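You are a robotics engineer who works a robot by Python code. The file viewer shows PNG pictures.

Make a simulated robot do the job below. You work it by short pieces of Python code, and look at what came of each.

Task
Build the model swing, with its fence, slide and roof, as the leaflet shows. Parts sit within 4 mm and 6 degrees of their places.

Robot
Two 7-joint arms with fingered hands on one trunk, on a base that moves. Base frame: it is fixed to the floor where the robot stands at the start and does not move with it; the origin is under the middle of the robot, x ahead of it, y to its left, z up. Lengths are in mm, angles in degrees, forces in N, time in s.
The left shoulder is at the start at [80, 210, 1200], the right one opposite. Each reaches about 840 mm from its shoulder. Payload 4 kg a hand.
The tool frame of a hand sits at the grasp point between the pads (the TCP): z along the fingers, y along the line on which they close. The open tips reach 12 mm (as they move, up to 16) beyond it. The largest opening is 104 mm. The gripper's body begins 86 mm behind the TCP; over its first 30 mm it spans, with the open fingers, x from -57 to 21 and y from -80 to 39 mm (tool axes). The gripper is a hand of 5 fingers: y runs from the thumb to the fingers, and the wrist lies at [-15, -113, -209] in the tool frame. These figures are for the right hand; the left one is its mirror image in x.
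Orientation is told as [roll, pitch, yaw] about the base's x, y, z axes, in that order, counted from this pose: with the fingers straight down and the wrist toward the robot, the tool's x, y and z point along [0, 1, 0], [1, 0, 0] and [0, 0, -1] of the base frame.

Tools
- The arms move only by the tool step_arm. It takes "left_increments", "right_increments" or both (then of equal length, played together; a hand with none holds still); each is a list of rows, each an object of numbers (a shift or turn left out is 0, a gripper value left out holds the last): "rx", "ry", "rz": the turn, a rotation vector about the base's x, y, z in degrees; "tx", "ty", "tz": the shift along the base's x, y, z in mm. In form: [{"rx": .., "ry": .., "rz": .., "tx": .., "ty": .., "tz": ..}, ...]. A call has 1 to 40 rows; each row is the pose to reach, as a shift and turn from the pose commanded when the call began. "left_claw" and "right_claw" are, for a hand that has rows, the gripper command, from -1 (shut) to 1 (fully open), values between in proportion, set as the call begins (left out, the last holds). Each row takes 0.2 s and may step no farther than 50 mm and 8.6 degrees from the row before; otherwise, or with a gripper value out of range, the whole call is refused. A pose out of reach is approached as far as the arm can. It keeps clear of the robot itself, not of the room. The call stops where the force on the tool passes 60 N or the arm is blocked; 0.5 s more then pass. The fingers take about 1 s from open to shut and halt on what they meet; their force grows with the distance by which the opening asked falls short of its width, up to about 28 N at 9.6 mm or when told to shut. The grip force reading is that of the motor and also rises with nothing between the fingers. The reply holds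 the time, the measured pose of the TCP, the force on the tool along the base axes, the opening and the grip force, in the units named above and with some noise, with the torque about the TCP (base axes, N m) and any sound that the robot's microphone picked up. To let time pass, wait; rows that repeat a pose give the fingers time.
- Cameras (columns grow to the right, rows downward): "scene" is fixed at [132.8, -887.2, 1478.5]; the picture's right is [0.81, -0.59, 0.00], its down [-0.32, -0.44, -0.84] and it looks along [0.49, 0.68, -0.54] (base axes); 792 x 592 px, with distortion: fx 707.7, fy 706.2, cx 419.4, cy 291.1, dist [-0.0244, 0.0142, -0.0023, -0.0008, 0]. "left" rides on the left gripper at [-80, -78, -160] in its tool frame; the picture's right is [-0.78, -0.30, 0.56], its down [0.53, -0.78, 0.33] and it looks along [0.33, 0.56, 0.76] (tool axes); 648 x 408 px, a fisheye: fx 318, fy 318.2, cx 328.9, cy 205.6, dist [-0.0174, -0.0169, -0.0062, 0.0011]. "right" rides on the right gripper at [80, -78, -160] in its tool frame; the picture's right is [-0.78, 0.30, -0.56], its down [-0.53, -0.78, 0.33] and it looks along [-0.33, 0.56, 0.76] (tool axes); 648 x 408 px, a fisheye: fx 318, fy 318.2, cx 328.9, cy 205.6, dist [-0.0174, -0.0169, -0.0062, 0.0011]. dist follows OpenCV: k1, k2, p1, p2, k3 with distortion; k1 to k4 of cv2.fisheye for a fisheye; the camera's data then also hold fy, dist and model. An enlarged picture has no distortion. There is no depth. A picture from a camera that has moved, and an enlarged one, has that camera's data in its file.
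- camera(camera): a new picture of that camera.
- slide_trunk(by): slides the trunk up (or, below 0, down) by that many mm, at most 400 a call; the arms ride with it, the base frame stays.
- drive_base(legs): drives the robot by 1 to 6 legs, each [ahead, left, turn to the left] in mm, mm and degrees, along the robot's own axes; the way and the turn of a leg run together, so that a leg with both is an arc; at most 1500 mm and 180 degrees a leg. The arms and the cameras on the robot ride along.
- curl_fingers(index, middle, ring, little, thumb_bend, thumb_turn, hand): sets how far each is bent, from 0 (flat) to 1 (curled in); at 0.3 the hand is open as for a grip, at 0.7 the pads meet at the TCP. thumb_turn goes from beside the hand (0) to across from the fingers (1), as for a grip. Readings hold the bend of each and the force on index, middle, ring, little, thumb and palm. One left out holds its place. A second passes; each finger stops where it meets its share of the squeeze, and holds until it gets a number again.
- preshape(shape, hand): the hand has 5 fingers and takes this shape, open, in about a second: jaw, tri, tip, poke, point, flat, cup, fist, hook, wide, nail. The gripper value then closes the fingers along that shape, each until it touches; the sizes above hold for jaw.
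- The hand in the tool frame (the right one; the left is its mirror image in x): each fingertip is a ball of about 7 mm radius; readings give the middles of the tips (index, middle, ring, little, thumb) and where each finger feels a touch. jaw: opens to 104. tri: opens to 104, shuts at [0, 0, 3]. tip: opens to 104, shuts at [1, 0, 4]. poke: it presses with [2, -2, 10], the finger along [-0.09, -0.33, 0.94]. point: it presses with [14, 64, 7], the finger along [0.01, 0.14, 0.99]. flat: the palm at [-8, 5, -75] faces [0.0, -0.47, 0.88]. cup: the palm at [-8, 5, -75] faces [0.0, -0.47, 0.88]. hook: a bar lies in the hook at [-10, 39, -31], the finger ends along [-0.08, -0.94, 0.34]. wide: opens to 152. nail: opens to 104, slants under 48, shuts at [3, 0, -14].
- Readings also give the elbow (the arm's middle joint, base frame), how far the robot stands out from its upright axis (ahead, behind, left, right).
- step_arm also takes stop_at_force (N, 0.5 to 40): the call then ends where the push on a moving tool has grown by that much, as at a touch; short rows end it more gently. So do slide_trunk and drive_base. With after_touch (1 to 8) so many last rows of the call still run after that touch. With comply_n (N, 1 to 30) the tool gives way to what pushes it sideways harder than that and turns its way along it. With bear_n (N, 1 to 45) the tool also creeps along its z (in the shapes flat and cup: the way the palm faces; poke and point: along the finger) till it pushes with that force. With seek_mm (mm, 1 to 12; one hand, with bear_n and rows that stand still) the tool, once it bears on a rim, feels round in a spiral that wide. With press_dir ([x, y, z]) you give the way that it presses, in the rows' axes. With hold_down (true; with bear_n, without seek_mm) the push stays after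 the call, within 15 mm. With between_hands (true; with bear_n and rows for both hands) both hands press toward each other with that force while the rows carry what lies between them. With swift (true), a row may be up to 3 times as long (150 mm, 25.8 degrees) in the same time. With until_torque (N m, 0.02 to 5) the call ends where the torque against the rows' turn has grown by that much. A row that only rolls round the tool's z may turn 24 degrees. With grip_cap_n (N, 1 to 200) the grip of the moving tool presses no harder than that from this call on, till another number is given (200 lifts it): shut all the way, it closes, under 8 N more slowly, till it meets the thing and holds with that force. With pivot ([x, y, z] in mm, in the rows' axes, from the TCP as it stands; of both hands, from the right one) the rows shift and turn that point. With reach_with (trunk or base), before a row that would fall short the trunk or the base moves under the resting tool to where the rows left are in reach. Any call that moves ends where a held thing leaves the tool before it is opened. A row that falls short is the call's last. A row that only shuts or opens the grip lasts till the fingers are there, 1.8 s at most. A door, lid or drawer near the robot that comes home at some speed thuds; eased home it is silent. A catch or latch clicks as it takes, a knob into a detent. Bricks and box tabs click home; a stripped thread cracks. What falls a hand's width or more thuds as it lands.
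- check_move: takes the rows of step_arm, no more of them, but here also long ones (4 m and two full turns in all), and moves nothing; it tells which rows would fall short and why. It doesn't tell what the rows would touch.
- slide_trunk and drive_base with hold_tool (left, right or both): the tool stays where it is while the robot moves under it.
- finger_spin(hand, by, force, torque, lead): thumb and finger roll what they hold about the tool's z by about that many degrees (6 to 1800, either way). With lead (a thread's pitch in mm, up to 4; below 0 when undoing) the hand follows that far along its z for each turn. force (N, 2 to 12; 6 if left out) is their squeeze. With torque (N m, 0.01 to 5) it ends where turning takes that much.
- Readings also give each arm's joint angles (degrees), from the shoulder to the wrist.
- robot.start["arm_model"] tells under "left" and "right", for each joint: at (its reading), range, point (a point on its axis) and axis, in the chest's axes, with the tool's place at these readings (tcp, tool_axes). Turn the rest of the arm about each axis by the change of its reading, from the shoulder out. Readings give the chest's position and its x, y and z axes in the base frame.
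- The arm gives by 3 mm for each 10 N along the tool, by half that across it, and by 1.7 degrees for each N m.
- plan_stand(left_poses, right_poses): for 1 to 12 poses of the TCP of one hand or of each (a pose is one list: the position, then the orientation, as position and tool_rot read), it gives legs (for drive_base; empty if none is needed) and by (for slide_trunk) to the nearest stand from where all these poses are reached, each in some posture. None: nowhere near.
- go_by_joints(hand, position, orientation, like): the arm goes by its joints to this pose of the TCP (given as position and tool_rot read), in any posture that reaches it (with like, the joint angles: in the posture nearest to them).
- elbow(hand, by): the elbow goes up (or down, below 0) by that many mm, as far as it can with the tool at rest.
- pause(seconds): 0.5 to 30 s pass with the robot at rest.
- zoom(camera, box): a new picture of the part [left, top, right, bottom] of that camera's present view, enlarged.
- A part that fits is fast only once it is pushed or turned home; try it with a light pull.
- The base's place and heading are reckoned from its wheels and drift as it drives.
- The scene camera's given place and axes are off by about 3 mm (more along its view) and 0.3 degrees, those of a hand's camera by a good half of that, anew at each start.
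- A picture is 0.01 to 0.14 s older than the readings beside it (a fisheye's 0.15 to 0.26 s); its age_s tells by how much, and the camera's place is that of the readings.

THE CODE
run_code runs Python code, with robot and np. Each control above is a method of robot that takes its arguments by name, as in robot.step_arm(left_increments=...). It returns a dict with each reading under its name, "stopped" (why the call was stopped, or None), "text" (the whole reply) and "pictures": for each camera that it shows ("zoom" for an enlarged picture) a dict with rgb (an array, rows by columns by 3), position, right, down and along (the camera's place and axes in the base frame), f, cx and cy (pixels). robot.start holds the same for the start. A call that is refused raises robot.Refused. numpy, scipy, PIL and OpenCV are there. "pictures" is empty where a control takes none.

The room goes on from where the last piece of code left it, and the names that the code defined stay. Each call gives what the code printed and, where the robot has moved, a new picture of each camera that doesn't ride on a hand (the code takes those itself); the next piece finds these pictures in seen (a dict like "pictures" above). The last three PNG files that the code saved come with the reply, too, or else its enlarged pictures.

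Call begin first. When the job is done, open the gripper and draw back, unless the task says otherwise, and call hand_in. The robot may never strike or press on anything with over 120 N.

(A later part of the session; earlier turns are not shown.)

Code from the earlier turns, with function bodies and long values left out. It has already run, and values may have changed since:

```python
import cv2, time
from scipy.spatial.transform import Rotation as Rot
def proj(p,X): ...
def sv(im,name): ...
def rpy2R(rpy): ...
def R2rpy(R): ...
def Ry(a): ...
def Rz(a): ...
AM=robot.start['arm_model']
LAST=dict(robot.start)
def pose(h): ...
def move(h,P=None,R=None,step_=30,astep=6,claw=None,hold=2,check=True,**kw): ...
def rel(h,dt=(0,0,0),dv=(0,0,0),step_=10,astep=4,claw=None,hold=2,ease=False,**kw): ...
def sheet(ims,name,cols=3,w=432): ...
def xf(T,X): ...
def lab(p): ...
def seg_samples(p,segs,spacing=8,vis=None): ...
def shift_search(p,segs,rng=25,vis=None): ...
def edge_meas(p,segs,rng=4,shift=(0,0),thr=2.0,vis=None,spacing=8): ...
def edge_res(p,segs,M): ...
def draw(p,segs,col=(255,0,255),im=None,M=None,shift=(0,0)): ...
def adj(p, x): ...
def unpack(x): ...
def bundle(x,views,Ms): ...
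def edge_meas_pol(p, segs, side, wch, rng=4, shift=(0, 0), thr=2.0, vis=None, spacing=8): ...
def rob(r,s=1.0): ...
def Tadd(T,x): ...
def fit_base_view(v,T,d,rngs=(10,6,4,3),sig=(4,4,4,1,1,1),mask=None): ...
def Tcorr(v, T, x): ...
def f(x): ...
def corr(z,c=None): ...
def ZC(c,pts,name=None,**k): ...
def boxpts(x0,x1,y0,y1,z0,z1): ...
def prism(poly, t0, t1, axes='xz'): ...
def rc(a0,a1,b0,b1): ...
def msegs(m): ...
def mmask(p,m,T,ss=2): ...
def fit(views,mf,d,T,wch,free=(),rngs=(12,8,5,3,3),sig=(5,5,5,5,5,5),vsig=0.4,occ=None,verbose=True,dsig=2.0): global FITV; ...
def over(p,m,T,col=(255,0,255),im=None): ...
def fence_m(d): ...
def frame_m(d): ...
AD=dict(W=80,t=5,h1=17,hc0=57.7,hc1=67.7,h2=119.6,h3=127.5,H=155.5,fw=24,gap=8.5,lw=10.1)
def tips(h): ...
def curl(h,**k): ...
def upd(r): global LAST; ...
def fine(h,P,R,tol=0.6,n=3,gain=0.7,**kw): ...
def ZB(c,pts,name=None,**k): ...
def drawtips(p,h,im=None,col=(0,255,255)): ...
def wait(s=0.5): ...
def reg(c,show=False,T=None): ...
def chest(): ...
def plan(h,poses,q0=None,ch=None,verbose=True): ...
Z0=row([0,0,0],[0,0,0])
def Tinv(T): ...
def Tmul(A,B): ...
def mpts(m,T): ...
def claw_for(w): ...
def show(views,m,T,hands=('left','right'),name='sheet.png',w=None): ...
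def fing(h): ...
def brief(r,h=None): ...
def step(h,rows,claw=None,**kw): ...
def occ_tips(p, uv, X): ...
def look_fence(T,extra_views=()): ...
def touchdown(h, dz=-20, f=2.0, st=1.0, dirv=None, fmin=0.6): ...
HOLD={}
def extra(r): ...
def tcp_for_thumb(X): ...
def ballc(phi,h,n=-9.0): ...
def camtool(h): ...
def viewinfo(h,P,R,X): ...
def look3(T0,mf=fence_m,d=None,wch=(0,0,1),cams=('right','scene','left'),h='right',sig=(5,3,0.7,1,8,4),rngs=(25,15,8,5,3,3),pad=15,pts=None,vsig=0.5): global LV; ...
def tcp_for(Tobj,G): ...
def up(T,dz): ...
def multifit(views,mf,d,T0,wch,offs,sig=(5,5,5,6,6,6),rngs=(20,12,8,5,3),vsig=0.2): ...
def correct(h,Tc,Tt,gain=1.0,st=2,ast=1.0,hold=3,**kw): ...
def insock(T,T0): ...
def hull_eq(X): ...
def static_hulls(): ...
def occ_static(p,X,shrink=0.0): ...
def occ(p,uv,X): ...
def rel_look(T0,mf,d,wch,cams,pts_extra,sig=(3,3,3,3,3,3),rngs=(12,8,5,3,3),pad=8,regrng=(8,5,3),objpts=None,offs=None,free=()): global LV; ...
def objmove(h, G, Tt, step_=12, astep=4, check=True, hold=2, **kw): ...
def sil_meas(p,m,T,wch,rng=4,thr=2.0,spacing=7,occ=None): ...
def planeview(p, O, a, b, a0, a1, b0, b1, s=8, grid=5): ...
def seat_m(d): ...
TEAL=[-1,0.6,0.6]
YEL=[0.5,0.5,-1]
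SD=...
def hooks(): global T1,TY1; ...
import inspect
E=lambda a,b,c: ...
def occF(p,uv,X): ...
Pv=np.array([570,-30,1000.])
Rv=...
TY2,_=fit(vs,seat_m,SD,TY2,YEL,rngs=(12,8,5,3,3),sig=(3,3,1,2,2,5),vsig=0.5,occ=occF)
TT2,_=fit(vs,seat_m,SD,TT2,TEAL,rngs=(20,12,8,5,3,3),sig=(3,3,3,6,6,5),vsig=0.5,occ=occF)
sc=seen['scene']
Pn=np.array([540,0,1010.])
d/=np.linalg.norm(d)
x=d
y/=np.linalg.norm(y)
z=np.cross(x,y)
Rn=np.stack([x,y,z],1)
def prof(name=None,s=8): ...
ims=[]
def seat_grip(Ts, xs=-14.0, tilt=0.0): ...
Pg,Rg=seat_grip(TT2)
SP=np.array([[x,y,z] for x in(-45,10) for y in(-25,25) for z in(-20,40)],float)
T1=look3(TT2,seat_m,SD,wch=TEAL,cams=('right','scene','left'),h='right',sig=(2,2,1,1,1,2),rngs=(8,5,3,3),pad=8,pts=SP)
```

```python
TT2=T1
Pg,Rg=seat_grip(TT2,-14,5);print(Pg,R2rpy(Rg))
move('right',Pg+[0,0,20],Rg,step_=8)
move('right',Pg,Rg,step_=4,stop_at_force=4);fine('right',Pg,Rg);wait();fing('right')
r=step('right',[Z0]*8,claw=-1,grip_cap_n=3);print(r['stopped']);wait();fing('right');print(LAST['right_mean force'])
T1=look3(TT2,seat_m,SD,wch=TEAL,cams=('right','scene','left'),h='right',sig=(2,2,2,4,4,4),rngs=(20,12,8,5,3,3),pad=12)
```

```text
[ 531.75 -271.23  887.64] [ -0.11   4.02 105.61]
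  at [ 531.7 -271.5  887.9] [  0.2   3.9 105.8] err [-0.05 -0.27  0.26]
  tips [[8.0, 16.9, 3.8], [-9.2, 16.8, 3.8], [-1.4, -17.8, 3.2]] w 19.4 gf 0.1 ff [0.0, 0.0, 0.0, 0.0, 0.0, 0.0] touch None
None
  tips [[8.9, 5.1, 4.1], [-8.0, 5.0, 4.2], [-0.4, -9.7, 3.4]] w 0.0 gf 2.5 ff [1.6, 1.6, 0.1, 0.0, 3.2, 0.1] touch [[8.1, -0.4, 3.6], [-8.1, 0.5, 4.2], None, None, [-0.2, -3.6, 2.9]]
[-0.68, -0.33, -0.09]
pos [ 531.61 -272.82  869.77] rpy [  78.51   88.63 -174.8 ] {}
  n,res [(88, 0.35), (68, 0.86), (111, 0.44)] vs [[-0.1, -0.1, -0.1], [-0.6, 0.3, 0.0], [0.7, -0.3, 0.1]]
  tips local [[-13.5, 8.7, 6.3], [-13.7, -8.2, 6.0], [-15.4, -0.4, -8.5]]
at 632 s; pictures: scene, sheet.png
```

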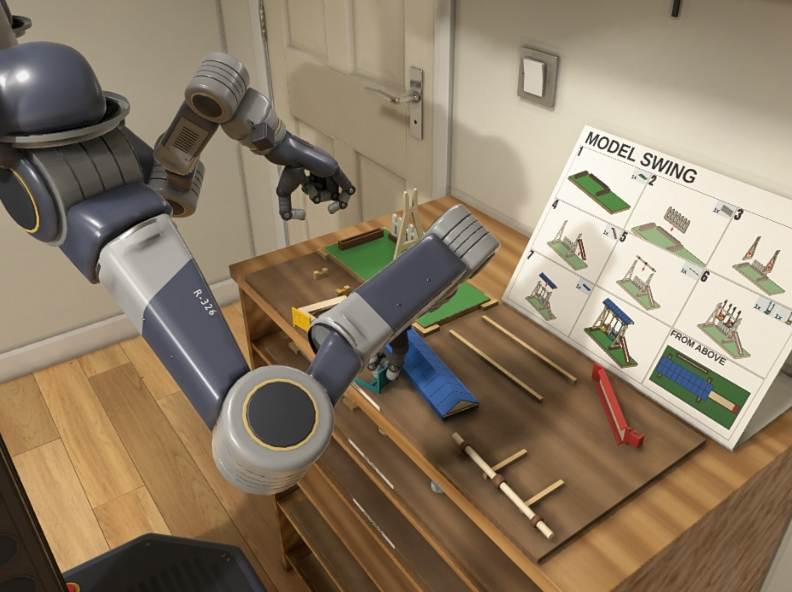

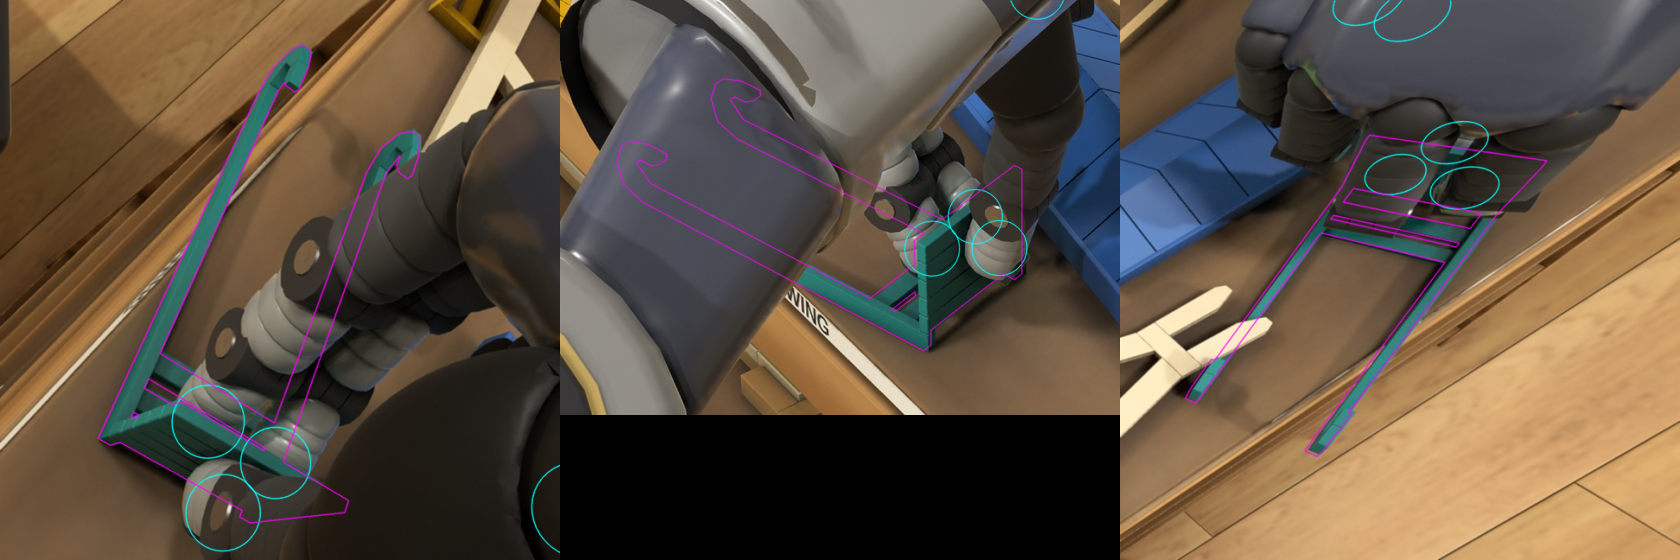

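```python
TT2=T1;GT=Tmul(Tinv(pose('right')),TT2);HOLD['right']=True
r=rel('right',(-18,1.5,0.5),step_=2.5);wait();fing('right')
T1=look3(Tmul(pose('right'),GT),seat_m,SD,wch=TEAL,cams=('right','scene','left'),h='right',sig=(2,2,2,4,4,4),rngs=(20,12,8,5,3,3),pad=25)
```

```text
tips [[8.9, 5.1, 4.1], [-8.3, 4.6, 4.1], [-0.3, -10.0, 2.7]] w 0.0 gf 2.8 ff [1.6, 1.7, 0.0, 0.0, 3.3, 0.0] touch [[8.8, -0.1, 4.1], [-7.8, -0.9, 4.5], None, None, [0.3, -2.3, 2.4]]
pos [ 513.47 -270.97  869.27] rpy [ 73.17  88.92 179.38] {}
  n,res [(87, 0.28), (55, 0.62), (160, 0.46)] vs [[0.1, -0.3, -0.1], [-0.8, 0.3, -0.1], [0.6, -0.0, 0.1]]
  tips local [[-12.8, 9.3, 7.0], [-13.1, -7.9, 6.3], [-15.5, 0.3, -8.1]]
at 634 s; pictures: scene, sheet.png
```

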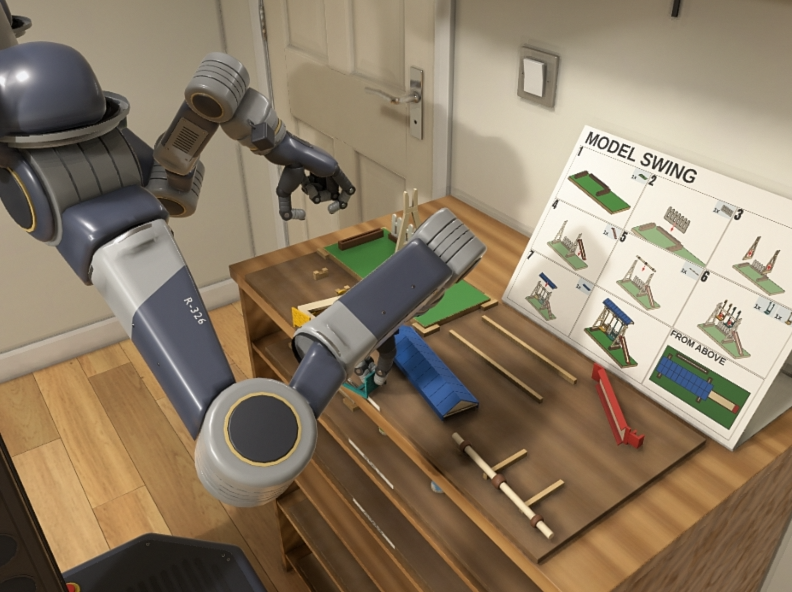

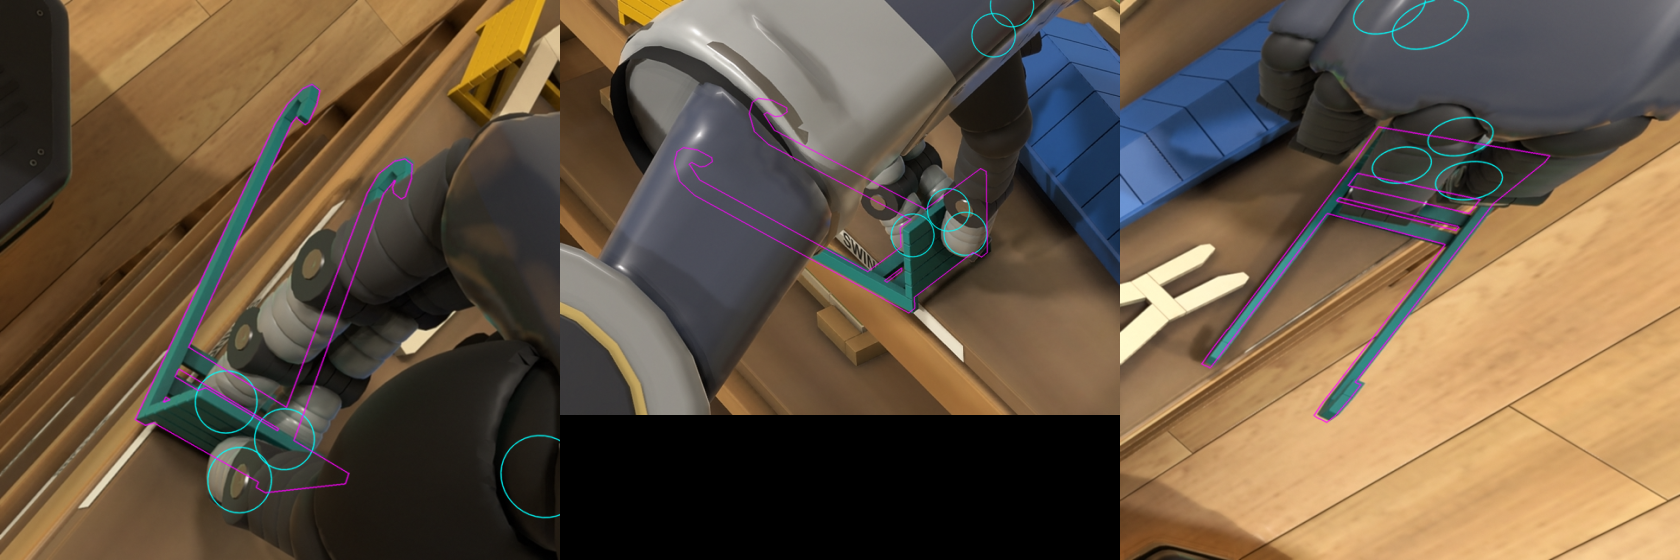

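```python
GT=Tmul(Tinv(pose('right')),T1)
Rpark=Rz(90)@E(0,90,0) if False else None
def lying(x,y,yaw,z=870.5): return (np.array([x,y,z]),Rot.from_euler('z',yaw,degrees=True).as_matrix()@E(0,90,0))
print(lying(0,0,106)[1].round(2),T1[1].round(2))
rel('right',(0,0,8),step_=3)
objmove('right',GT,lying(516,-335,100,878.5),step_=12);fing('right')
objmove('right',GT,lying(525,-335,90,876),step_=8);wait();fing('right')
T1=look3(Tmul(pose('right'),GT),seat_m,SD,wch=TEAL,cams=('right','scene','left'),h='right',sig=(2,2,2,4,4,4),rngs=(20,12,8,5,3,3),pad=25)
print(xf(T1,np.array([[9.55,20,0],[9.55,-20,0],[9.55,20,99],[9.55,-20,99]])))
```

```text
[[-0.   -0.96 -0.28]
 [ 0.   -0.28  0.96]
 [-1.    0.    0.  ]] [[-0.02 -0.96 -0.28]
 [ 0.   -0.28  0.96]
 [-1.    0.02  0.01]]
  tips [[8.9, 5.1, 4.1], [-8.1, 5.4, 3.8], [-0.1, -9.0, 3.3]] w 0.0 gf 3.2 ff [1.6, 1.6, 0.1, 0.0, 3.2, 0.0] touch [[9.8, 0.6, 3.3], [-8.0, 0.1, 4.2], None, None, [0.3, -2.9, 2.9]]
  tips [[8.9, 5.1, 4.1], [-8.1, 5.4, 3.8], [-0.1, -9.0, 3.3]] w 0.0 gf 3.0 ff [1.7, 1.7, 0.1, 0.0, 3.3, 0.0] touch [[8.8, -0.1, 4.1], [-8.2, 0.3, 3.8], None, None, [1.7, -2.3, 3.0]]
pos [ 523.19 -334.77  874.83] rpy [-179.24   87.43  -88.62] {}
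  n,res [(86, 0.4), (79, 0.65), (156, 0.39)] vs [[0.7, -0.5, -0.1], [-0.9, 0.7, 0.1], [0.2, -0.1, 0.0]]
  tips local [[-14.5, 8.7, 7.6], [-15.0, -8.3, 7.6], [-15.7, -0.0, -6.7]]
[[ 503.2  -335.42  865.28]
 [ 543.2  -334.99  865.3 ]
 [ 502.14 -236.52  860.84]
 [ 542.13 -236.09  860.86]]
at 640 s; pictures: scene, sheet.png
```

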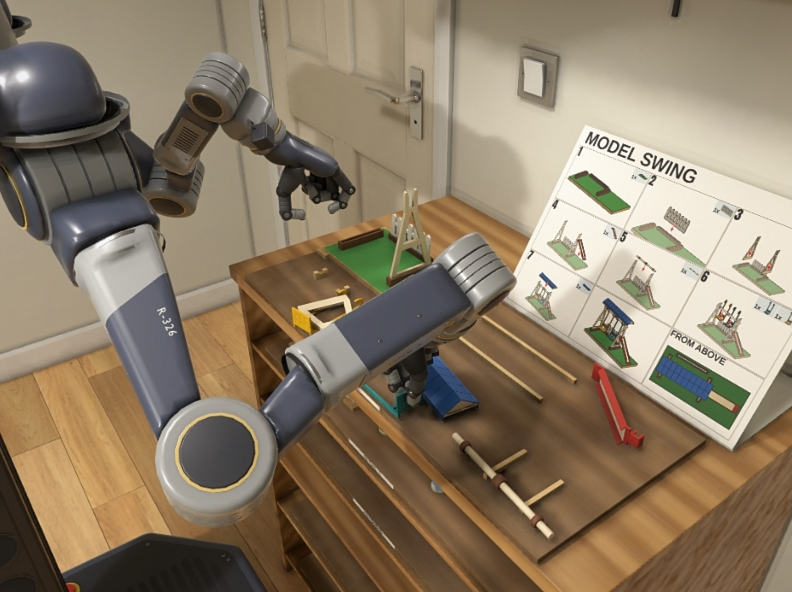

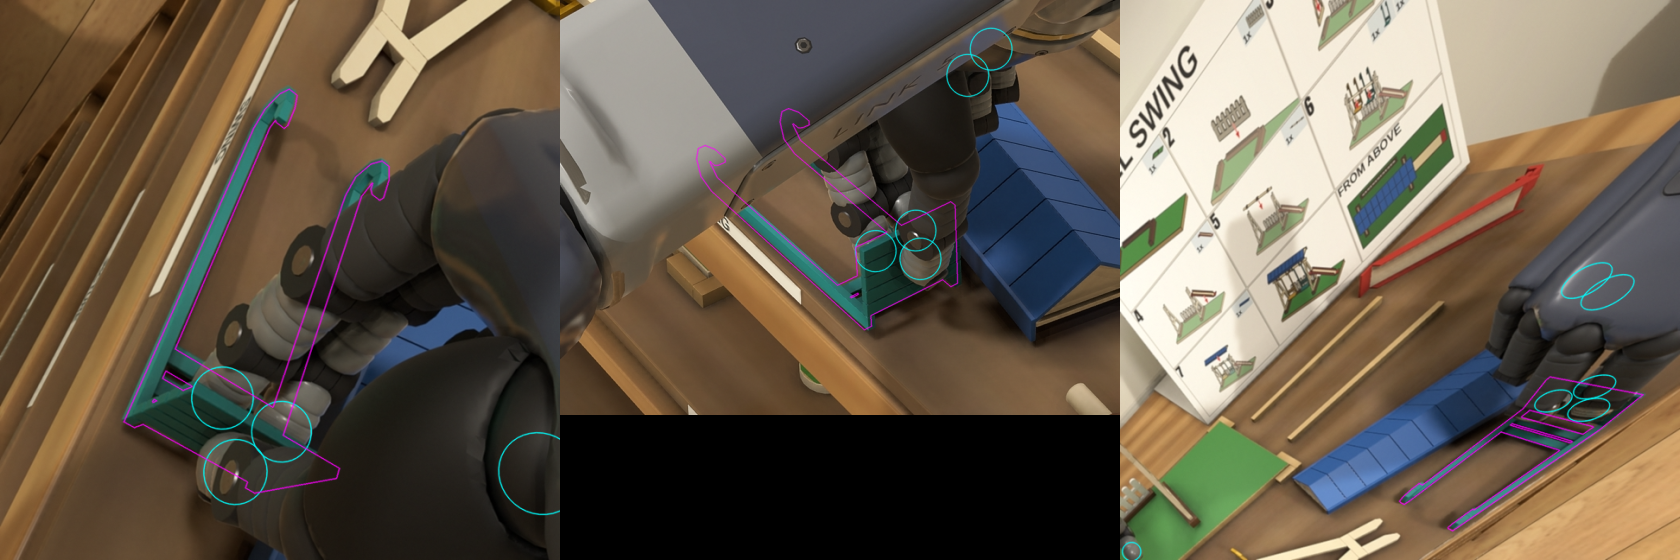

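```python
rel('right',(3.5,0,0),step_=2);rel('right',(0,0,-4.2),step_=1.2,hold=3);wait();print(LAST['right_mean force'],pose('right')[0])
step('right',[Z0]*6,claw=claw_for(16));HOLD['right']=False;fing('right')
rel('right',(0,0,45),step_=8)
Pr=np.array([600,-400,960.]);Rr=rpy2R([30,-10,10])
move('right',np.array([560,-370,975.]),rpy2R([10,0,50]),step_=25)
move('right',Pr,Rr,step_=25,claw=claw_for(32));wait();wait()
pts=np.array([[x,y,z] for x in(490,620) for y in(-260,-35) for z in (860,890)])
vs=[ZC(c,pts,pad=5) for c in('scene','right','left')]
Tfr=multifit(vs,frame_m,AD,(np.array([551,-52,870.]),E(93,0,-8)),(0,0,1),[(0,0,0,0,0,0),(-4,0,0,0,0,0),(0,0,0,0,0,-4),(0,0,0,0,0,3)],sig=(8,8,8,10,10,10),vsig=0.5)
TY2,_=fit(vs,seat_m,SD,TY2,YEL,rngs=(12,8,5,3,3),sig=(3,3,1,2,2,5),vsig=0.5,occ=occF)
ims=[]
for i,v in enumerate(vs):
    im=over(v,frame_m(AD),Tfr);im=over(v,seat_m(SD),TY2,im=im);ims.append(im)
sheet(ims,'sheet.png',3,640)
for s in(1,-1):
    P=np.array([[-4.75,s*18.5,92],[-4.75,s*18.5,99],[0,s*18.5,103.7],[0,s*18.5,108],[-8.3,s*18.5,99],[4.75,s*18.5,99],[4.75,s*18.5,50],[4.75,s*18.5,0],[-25,s*20,2.5]])
    print(s,xf(Tinv(Tfr),xf(TY2,P)).round(1).tolist())
print(xf(Tfr,np.array([[-40,-2.5,2],[40,-2.5,2],[-12,-2.5,152],[12,-2.5,152],[0,0,139.]])))
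```

```text
[0.04, 0.11, 0.32] [ 527.8 -331.9  889.6]
  tips [[9.2, 14.6, 3.7], [-7.2, 15.1, 4.3], [0.7, -17.4, 3.0]] w 15.8 gf 0.1 ff [0.0, 0.0, 0.1, 0.1, 0.0, 0.0] touch None
  pose error [ 2.1 -0.8 -0.3] [-0.06 -0.08 -0.1 ]
  pose error [-0.7 -1.4 -1.3] [-0.03  0.2   0.1 ]
[462, 462, 461, 458]
pos [555.05 -52.63 871.84] rpy [93.12  0.93 -8.72] {}
  n,res [(232, 0.28), (126, 0.29), (180, 0.44)] vs [[0.4, -0.2, -0.1], [-0.8, 0.1, 0.0], [0.4, 0.1, 0.0]]
pos [498.42 -93.3  870.5 ] rpy [-99.89  89.89 -87.61] {}
  n,res [(81, 0.22), (35, 0.37), (46, 0.41)] vs [[0.4, -0.1, 0.2], [-0.4, -0.0, -0.0], [-0.0, 0.1, -0.0]]
1 [[29.4, 3.7, -1.7], [35.9, 3.7, -4.2], [40.4, -1.1, -5.6], [44.4, -1.1, -7.1], [35.9, 7.3, -4.4], [36.1, -5.8, -3.6], [-9.7, -5.5, 13.9], [-56.3, -5.3, 31.9], [-55.0, 24.3, 27.9]]
-1 [[42.6, 5.9, 32.8], [49.2, 5.9, 30.3], [53.6, 1.1, 28.9], [57.7, 1.1, 27.3], [49.1, 9.4, 30.1], [49.3, -3.6, 30.8], [3.6, -3.4, 48.4], [-43.1, -3.2, 66.3], [-40.7, 26.6, 65.2]]
[[ 515.2   -48.4   869.89]
 [ 594.26  -60.53  868.58]
 [ 520.03 -200.67  861.28]
 [ 543.75 -204.31  860.89]
 [ 533.89 -189.8   864.28]]
at 653 s; pictures: scene, sheet.png
```

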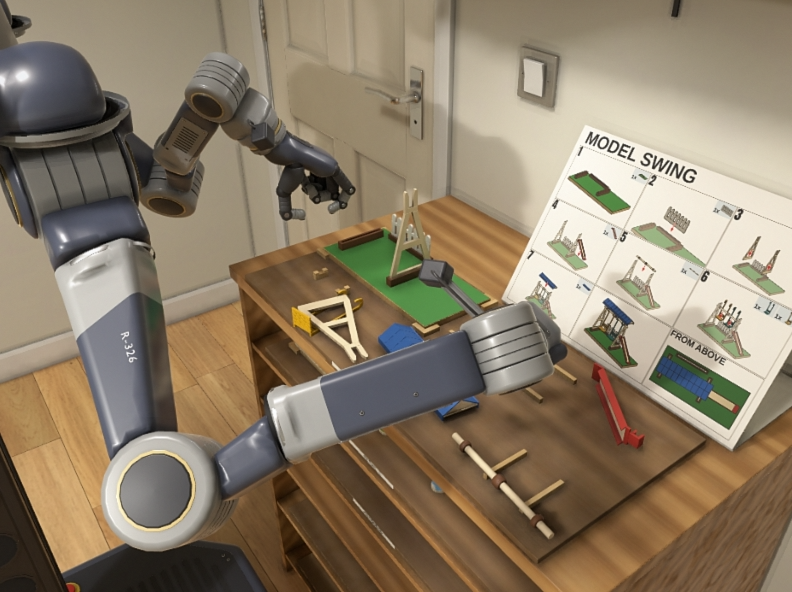

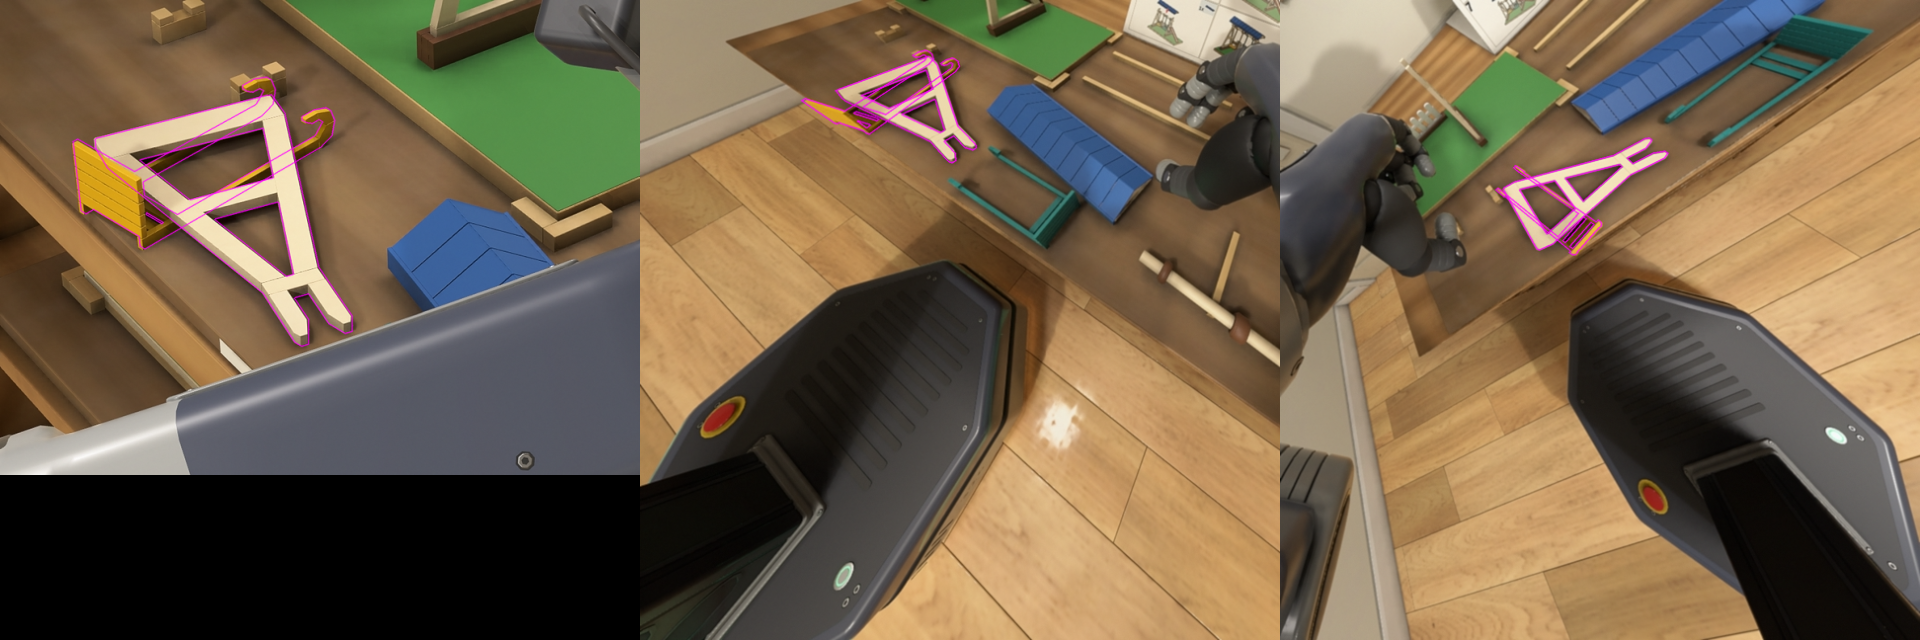

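```python
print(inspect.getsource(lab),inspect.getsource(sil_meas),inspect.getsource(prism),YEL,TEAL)
def roof_m(d):
    W=d['W']/2
    return [prism([(-W,0),(W,0),(W,d['hf']),(0,d['hr']),(-W,d['hf'])],-d['L']/2,d['L']/2)]
RD=dict(W=55.,L=190.,hf=10.,hr=26.)
TR0=(np.array([592,-283,861.]),E(0,0,-7))
rp=xf(TR0,np.array([[x,y,z] for x in(-35,35) for y in(-100,100) for z in(0,28)],float))
vr=[ZC(c,rp,pad=5) for c in('scene','right','left')]
v=vr[2];L_=lab(v);uv=proj(v,xf(TR0,np.array([[-12,0,20.],[50,0,0]]))).astype(int)
show(vr,roof_m(RD),TR0)
print([v[k].shape for k in v if hasattr(v[k],'shape') and v[k].ndim==3],list(v.keys()))
```

```text
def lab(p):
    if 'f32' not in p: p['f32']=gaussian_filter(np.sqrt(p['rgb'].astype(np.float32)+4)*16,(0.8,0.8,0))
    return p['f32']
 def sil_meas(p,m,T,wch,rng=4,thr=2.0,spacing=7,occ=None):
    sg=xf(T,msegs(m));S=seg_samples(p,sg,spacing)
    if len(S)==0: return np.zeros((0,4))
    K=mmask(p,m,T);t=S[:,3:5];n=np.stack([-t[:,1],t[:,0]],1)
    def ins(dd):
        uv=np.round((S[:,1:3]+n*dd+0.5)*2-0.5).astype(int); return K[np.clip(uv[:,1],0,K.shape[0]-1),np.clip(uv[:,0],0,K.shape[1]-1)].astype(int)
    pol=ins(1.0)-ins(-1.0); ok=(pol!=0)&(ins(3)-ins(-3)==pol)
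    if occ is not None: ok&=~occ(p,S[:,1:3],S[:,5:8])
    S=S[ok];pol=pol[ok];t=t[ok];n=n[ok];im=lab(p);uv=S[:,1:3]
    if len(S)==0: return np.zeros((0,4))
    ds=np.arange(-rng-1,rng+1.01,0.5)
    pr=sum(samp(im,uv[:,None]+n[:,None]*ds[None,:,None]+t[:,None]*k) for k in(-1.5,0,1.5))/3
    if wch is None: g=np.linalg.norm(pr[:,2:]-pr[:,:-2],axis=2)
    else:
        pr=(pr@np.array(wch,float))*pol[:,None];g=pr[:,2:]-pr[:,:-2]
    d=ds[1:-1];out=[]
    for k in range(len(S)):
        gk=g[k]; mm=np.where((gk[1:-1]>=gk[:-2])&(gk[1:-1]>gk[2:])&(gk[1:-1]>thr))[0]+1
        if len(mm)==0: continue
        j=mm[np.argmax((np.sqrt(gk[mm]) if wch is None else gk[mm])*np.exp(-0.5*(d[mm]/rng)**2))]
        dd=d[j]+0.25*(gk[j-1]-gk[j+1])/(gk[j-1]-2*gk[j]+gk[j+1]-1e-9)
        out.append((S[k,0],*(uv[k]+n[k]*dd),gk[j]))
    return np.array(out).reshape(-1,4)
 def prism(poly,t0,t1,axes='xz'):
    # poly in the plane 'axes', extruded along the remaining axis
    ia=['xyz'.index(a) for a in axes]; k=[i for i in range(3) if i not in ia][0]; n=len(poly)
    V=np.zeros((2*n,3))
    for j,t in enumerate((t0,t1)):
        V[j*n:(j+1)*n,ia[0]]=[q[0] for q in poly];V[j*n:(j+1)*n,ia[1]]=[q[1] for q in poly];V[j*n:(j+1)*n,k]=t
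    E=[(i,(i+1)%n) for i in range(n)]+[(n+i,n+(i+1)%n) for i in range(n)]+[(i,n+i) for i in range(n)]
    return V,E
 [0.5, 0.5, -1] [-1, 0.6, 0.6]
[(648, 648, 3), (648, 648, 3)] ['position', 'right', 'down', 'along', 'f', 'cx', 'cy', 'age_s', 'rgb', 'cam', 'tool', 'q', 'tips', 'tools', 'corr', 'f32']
at 653 s; pictures: sheet.png
```

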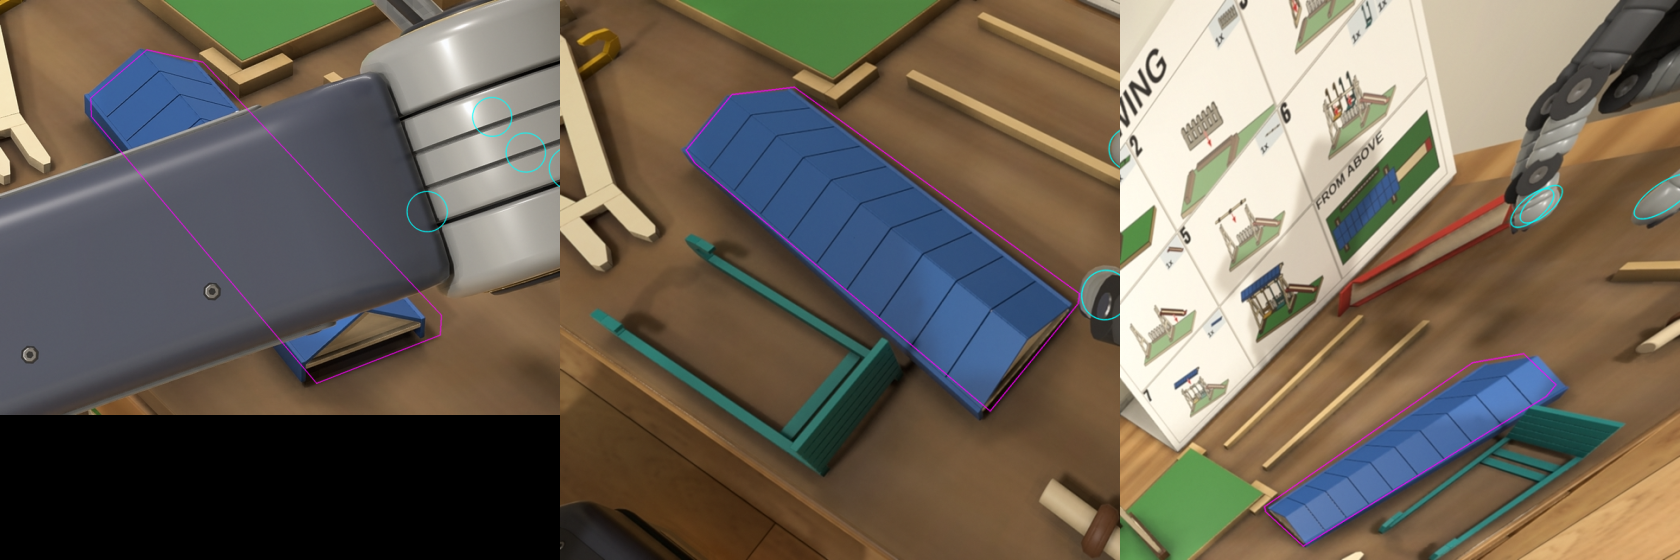

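```python
BLUE=[-1,0,1]
def occS(p,uv,X):
    o=occ(p,uv,X)
    if p['cam']=='scene': o=o|((X[:,1]<-225)&(X[:,1]>-355))
    return o
TR,RD=fit(vr,roof_m,RD,TR0,BLUE,free=('W','L','hf','hr'),rngs=(25,15,8,5,3,3),sig=(5,5,0.5,0.3,0.3,5),vsig=0.5,occ=occS,dsig=4)
show(vr,roof_m(RD),TR)
print(xf(TR,np.array([[-RD['W']/2,RD['L']/2,0],[-RD['W']/2,-RD['L']/2,0]])))
a=ZC('scene',xf(TR,np.array([[x,-95,z] for x in(-30,30) for z in(0,26)],float)),pad=4);sv(np.clip((a['rgb']/255.)**0.6*255,0,255).astype(np.uint8),'v0.png')
```

```text
pos [ 588.16 -281.27  861.24] rpy [-0.14  0.02 -8.13] {'W': 54.58, 'L': 189.15, 'hf': 9.69, 'hr': 26.35}
  n,res [(46, 0.41), (92, 0.17), (59, 0.32)] vs [[0.1, -0.4, -0.3], [-0.7, 0.3, -0.0], [0.6, 0.1, 0.1]]
[[ 574.52 -183.78  861.02]
 [ 547.76 -371.03  861.48]]
at 653 s; pictures: sheet.png, v0.png
```

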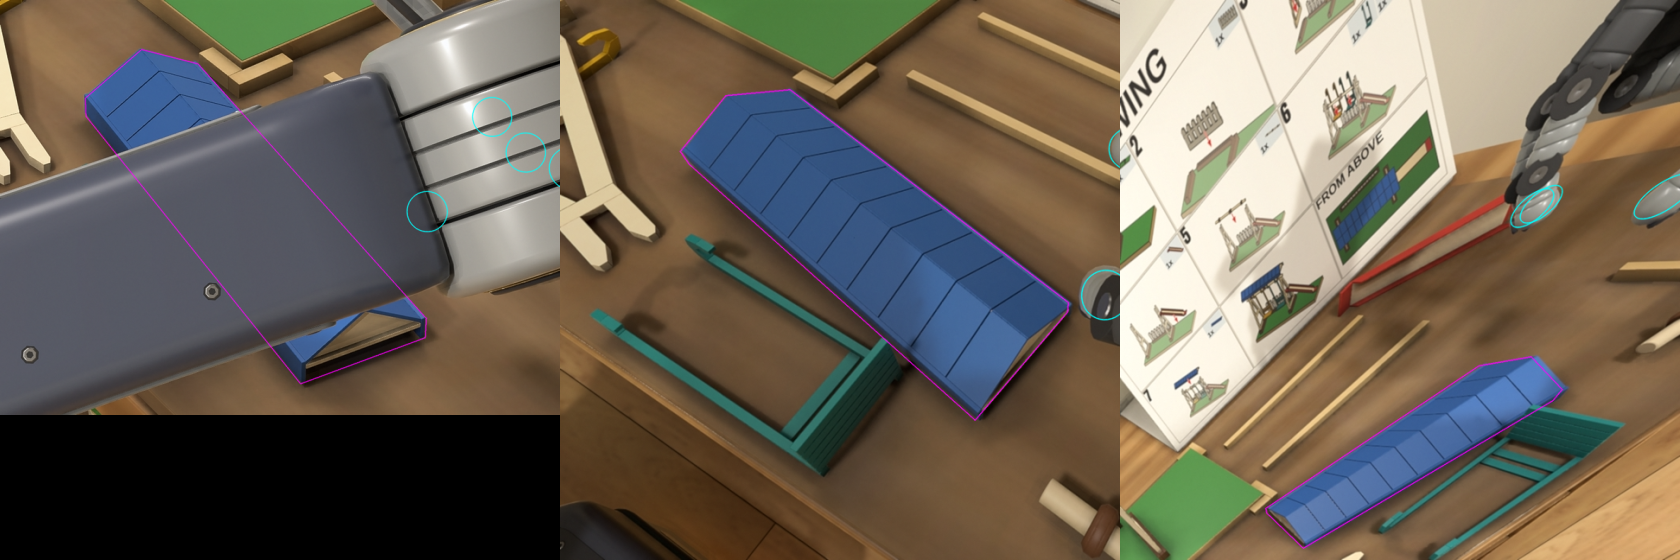

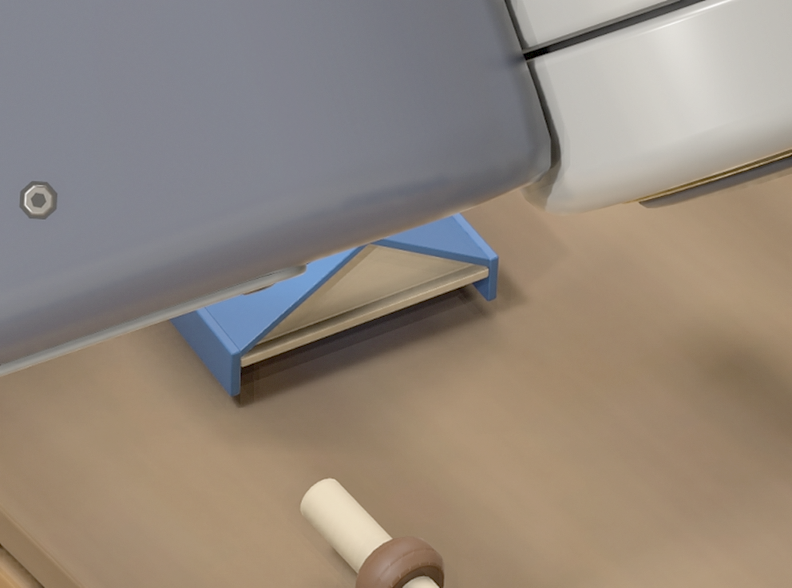

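```python
upd(robot.preshape(shape='tri',hand='left'));step('left',[Z0]*6,claw=claw_for(12),grip_cap_n=200);fing('left')
Rp=rpy2R([0,0,-8]);ti=np.array(LAST['left_fingertips'][0])
Pb=xf(TR,np.array([-3,RD['L']/2+7+8,16.]));Pp=Pb-Rp@ti;print(Pb,Pp)
move('left',Pp+[0,0,50],Rp,step_=25);move('left',Pp,Rp,step_=6,stop_at_force=3);wait()
a=ZC('scene',np.array([Pb+[-60,-40,-20],Pb+[60,40,30]]),pad=10);sv(drawtips(a,'left',np.ascontiguousarray(a['rgb'].copy())),'v0.png')
```

```text
tips [[-8.8, 13.3, 4.0], [8.2, 12.8, 3.5], [-0.2, -14.0, 2.3]] w 13.9 gf 0.0 ff [0.0, 0.1, 0.1, 0.0, 0.0, 0.1] touch None
[ 600.7  -172.33  876.98] [ 588.76 -161.77  880.98]
at 663 s; pictures: scene, v0.png
```

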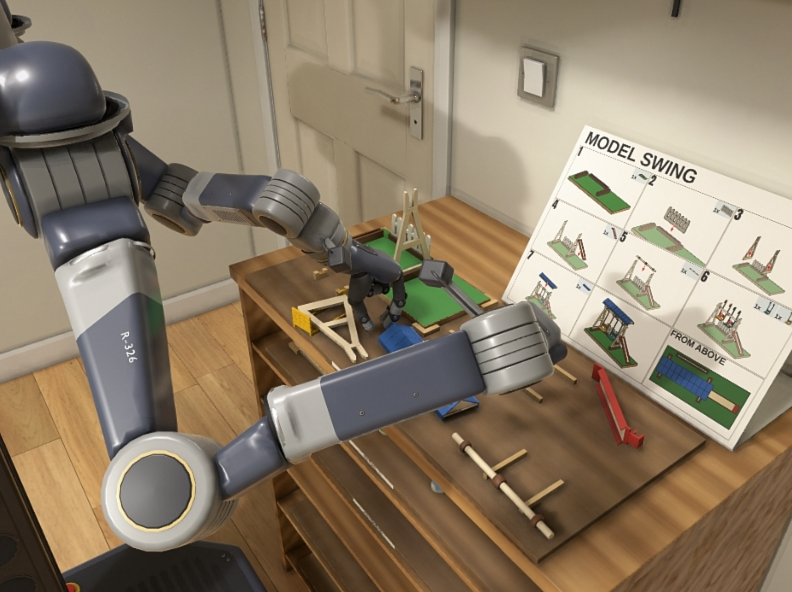

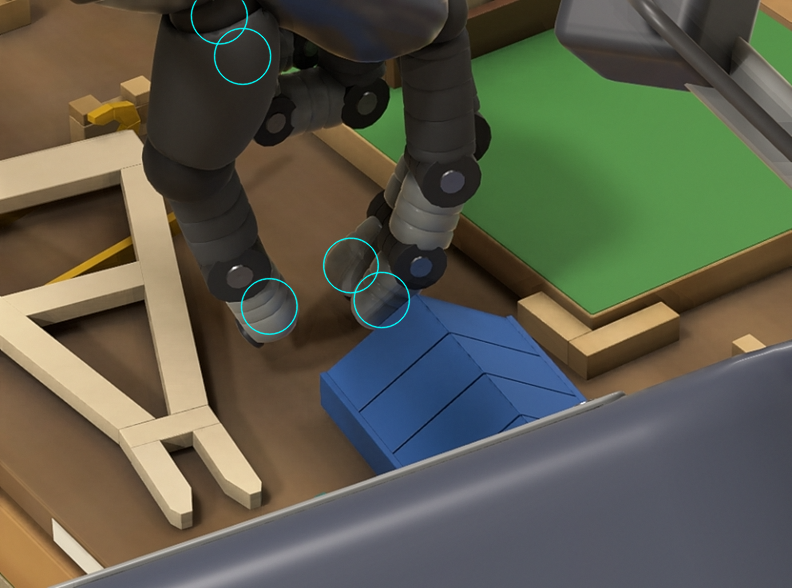

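```python
u=-TR[1][:,1]
r=rel('left',u*31,step_=3,stop_at_force=4);fing('left');print(pose('left')[0])
rel('left',-u*10+[0,0,5],step_=5);rel('left',(-20,10,50),step_=15)
upd(robot.preshape(shape='nail',hand='left'));step('left',[Z0]*6,claw=claw_for(33));wait();fing('left')
rp=xf(TR,np.array([[x,y,z] for x in(-35,35) for y in(-125,100) for z in(0,28)],float))
vr=[ZC(c,rp,pad=5) for c in('scene','right','left')]
TR,_=fit(vr,roof_m,RD,(TR[0]+u*23,TR[1]),BLUE,rngs=(25,15,8,5,3,3),sig=(5,5,0.5,0.3,0.3,5),vsig=0.5,occ=occS)
show(vr,roof_m(RD),TR)
c=xf(TR,np.array([[-RD['W']/2,RD['L']/2,0],[-RD['W']/2,-RD['L']/2,0]]));print(c,xf(Tinv(Tfr),c))
```

```text
tips [[-8.8, 13.3, 4.0], [8.2, 12.8, 3.5], [-0.2, -14.0, 2.3]] w 13.9 gf 0.1 ff [0.1, 0.1, 0.1, 0.1, 0.0, 0.1] touch None
[ 582.6 -193.9  881.5]
  tips [[-1.5, 24.2, -14.0], [9.1, -4.3, -46.7], [-2.2, -23.2, -14.8]] w 32.7 gf 0.1 ff [0.1, 0.1, 0.0, 0.0, 0.1, 0.1] touch None
pos [ 583.47 -304.98  861.79] rpy [-0.09  0.11 -8.2 ] {}
  n,res [(47, 0.48), (87, 0.13), (72, 0.23)] vs [[0.4, -0.7, -0.4], [-0.7, 0.0, -0.2], [0.4, 0.6, 0.1]]
[[ 569.95 -207.48  861.69]
 [ 542.96 -394.69  861.99]] [[ 38.36  -1.31 151.09]
 [ 40.06   9.29 339.94]]
at 673 s; pictures: scene, sheet.png
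```

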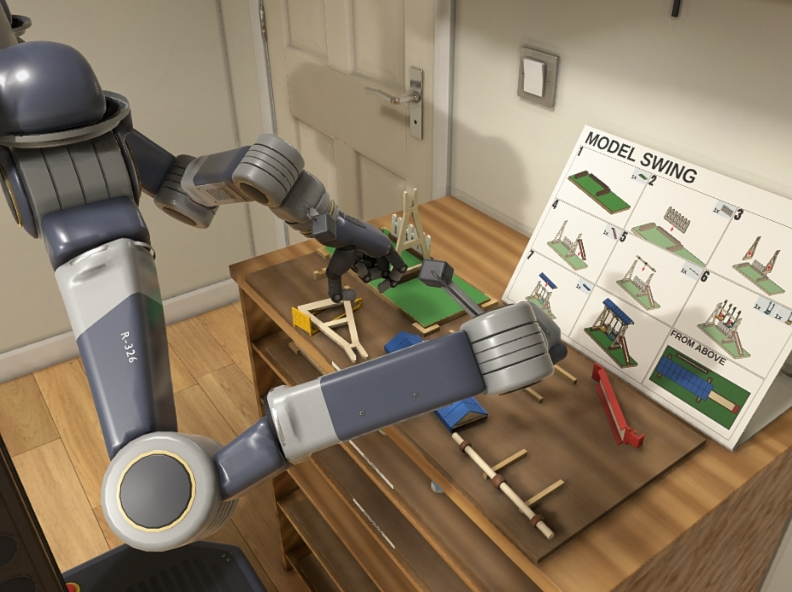

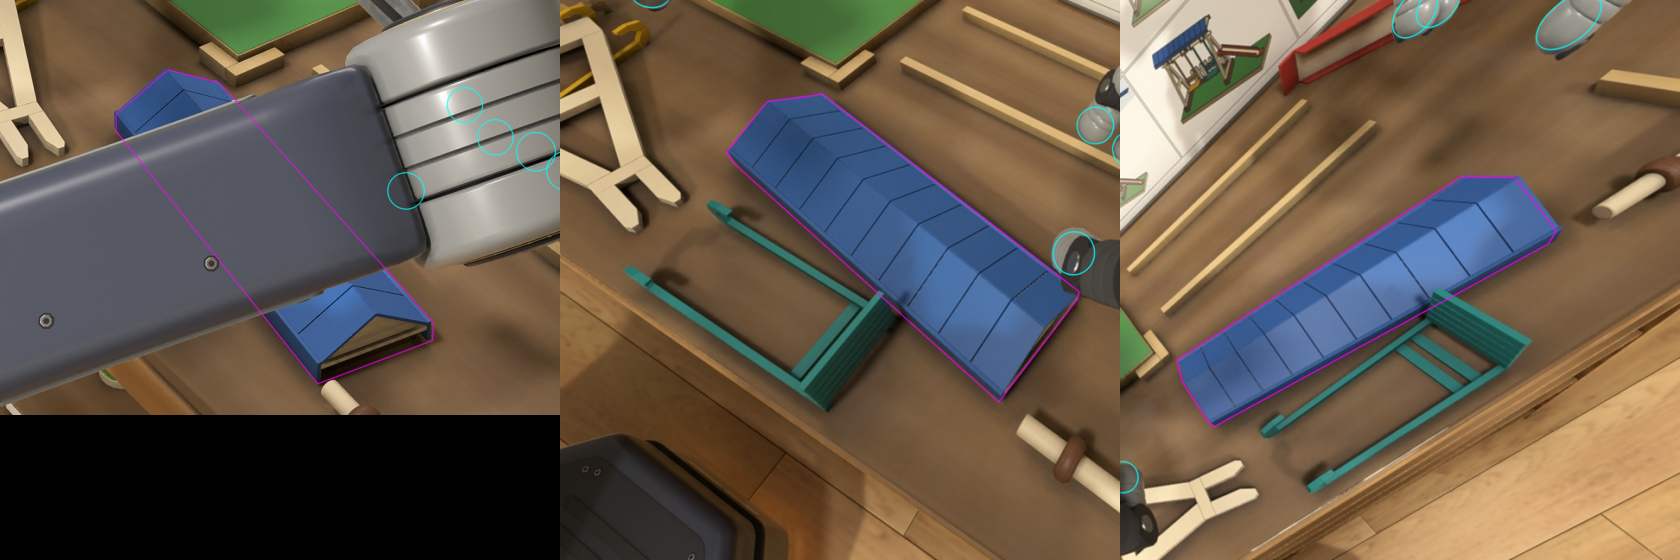

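```python
Rg=rpy2R([0,0,-8.7]);t=np.array(LAST['left_fingertips']);mid=(t[0]+t[4])/2;print(mid)
Pc=xf(Tfr,np.array([0,0,132.]));Pc[2]=861+7.7;Pg=Pc-Rg@mid;print(Pc,Pg)
move('left',Pg+[0,0,40],Rg,step_=15);move('left',Pg+[0,0,10],Rg,step_=6);fine('left',Pg+[0,0,10],Rg);wait()
T1=look3(Tfr,frame_m,AD,cams=('right','scene','left'),h='left',sig=(2,2,1,.3,.3,.5),rngs=(8,5,3,3),pad=8,pts=np.array([[x,y,z] for x in(-45,45) for y in(-5,30) for z in(90,165)],float))
```

```text
[ -1.85   0.5  -14.4 ]
[ 534.96 -182.89  868.7 ] [ 534.74 -180.99  854.3 ]
  at [ 535.8 -179.7  864.4] [ 0.3  0.3 -9. ] err [1.06 1.29 0.1 ]
pos [554.89 -52.03 871.  ] rpy [93.1   0.83 -8.65] {}
  n,res [(93, 0.28), (101, 0.45), (78, 0.21)] vs [[-0.9, 0.3, 0.0], [0.1, -0.3, -0.2], [0.9, -0.1, 0.4]]
  tips local [[24.5, 14.6, 130.2], [-4.2, 46.5, 117.9], [-22.9, 15.0, 130.6]]
at 680 s; pictures: scene, sheet.png
```

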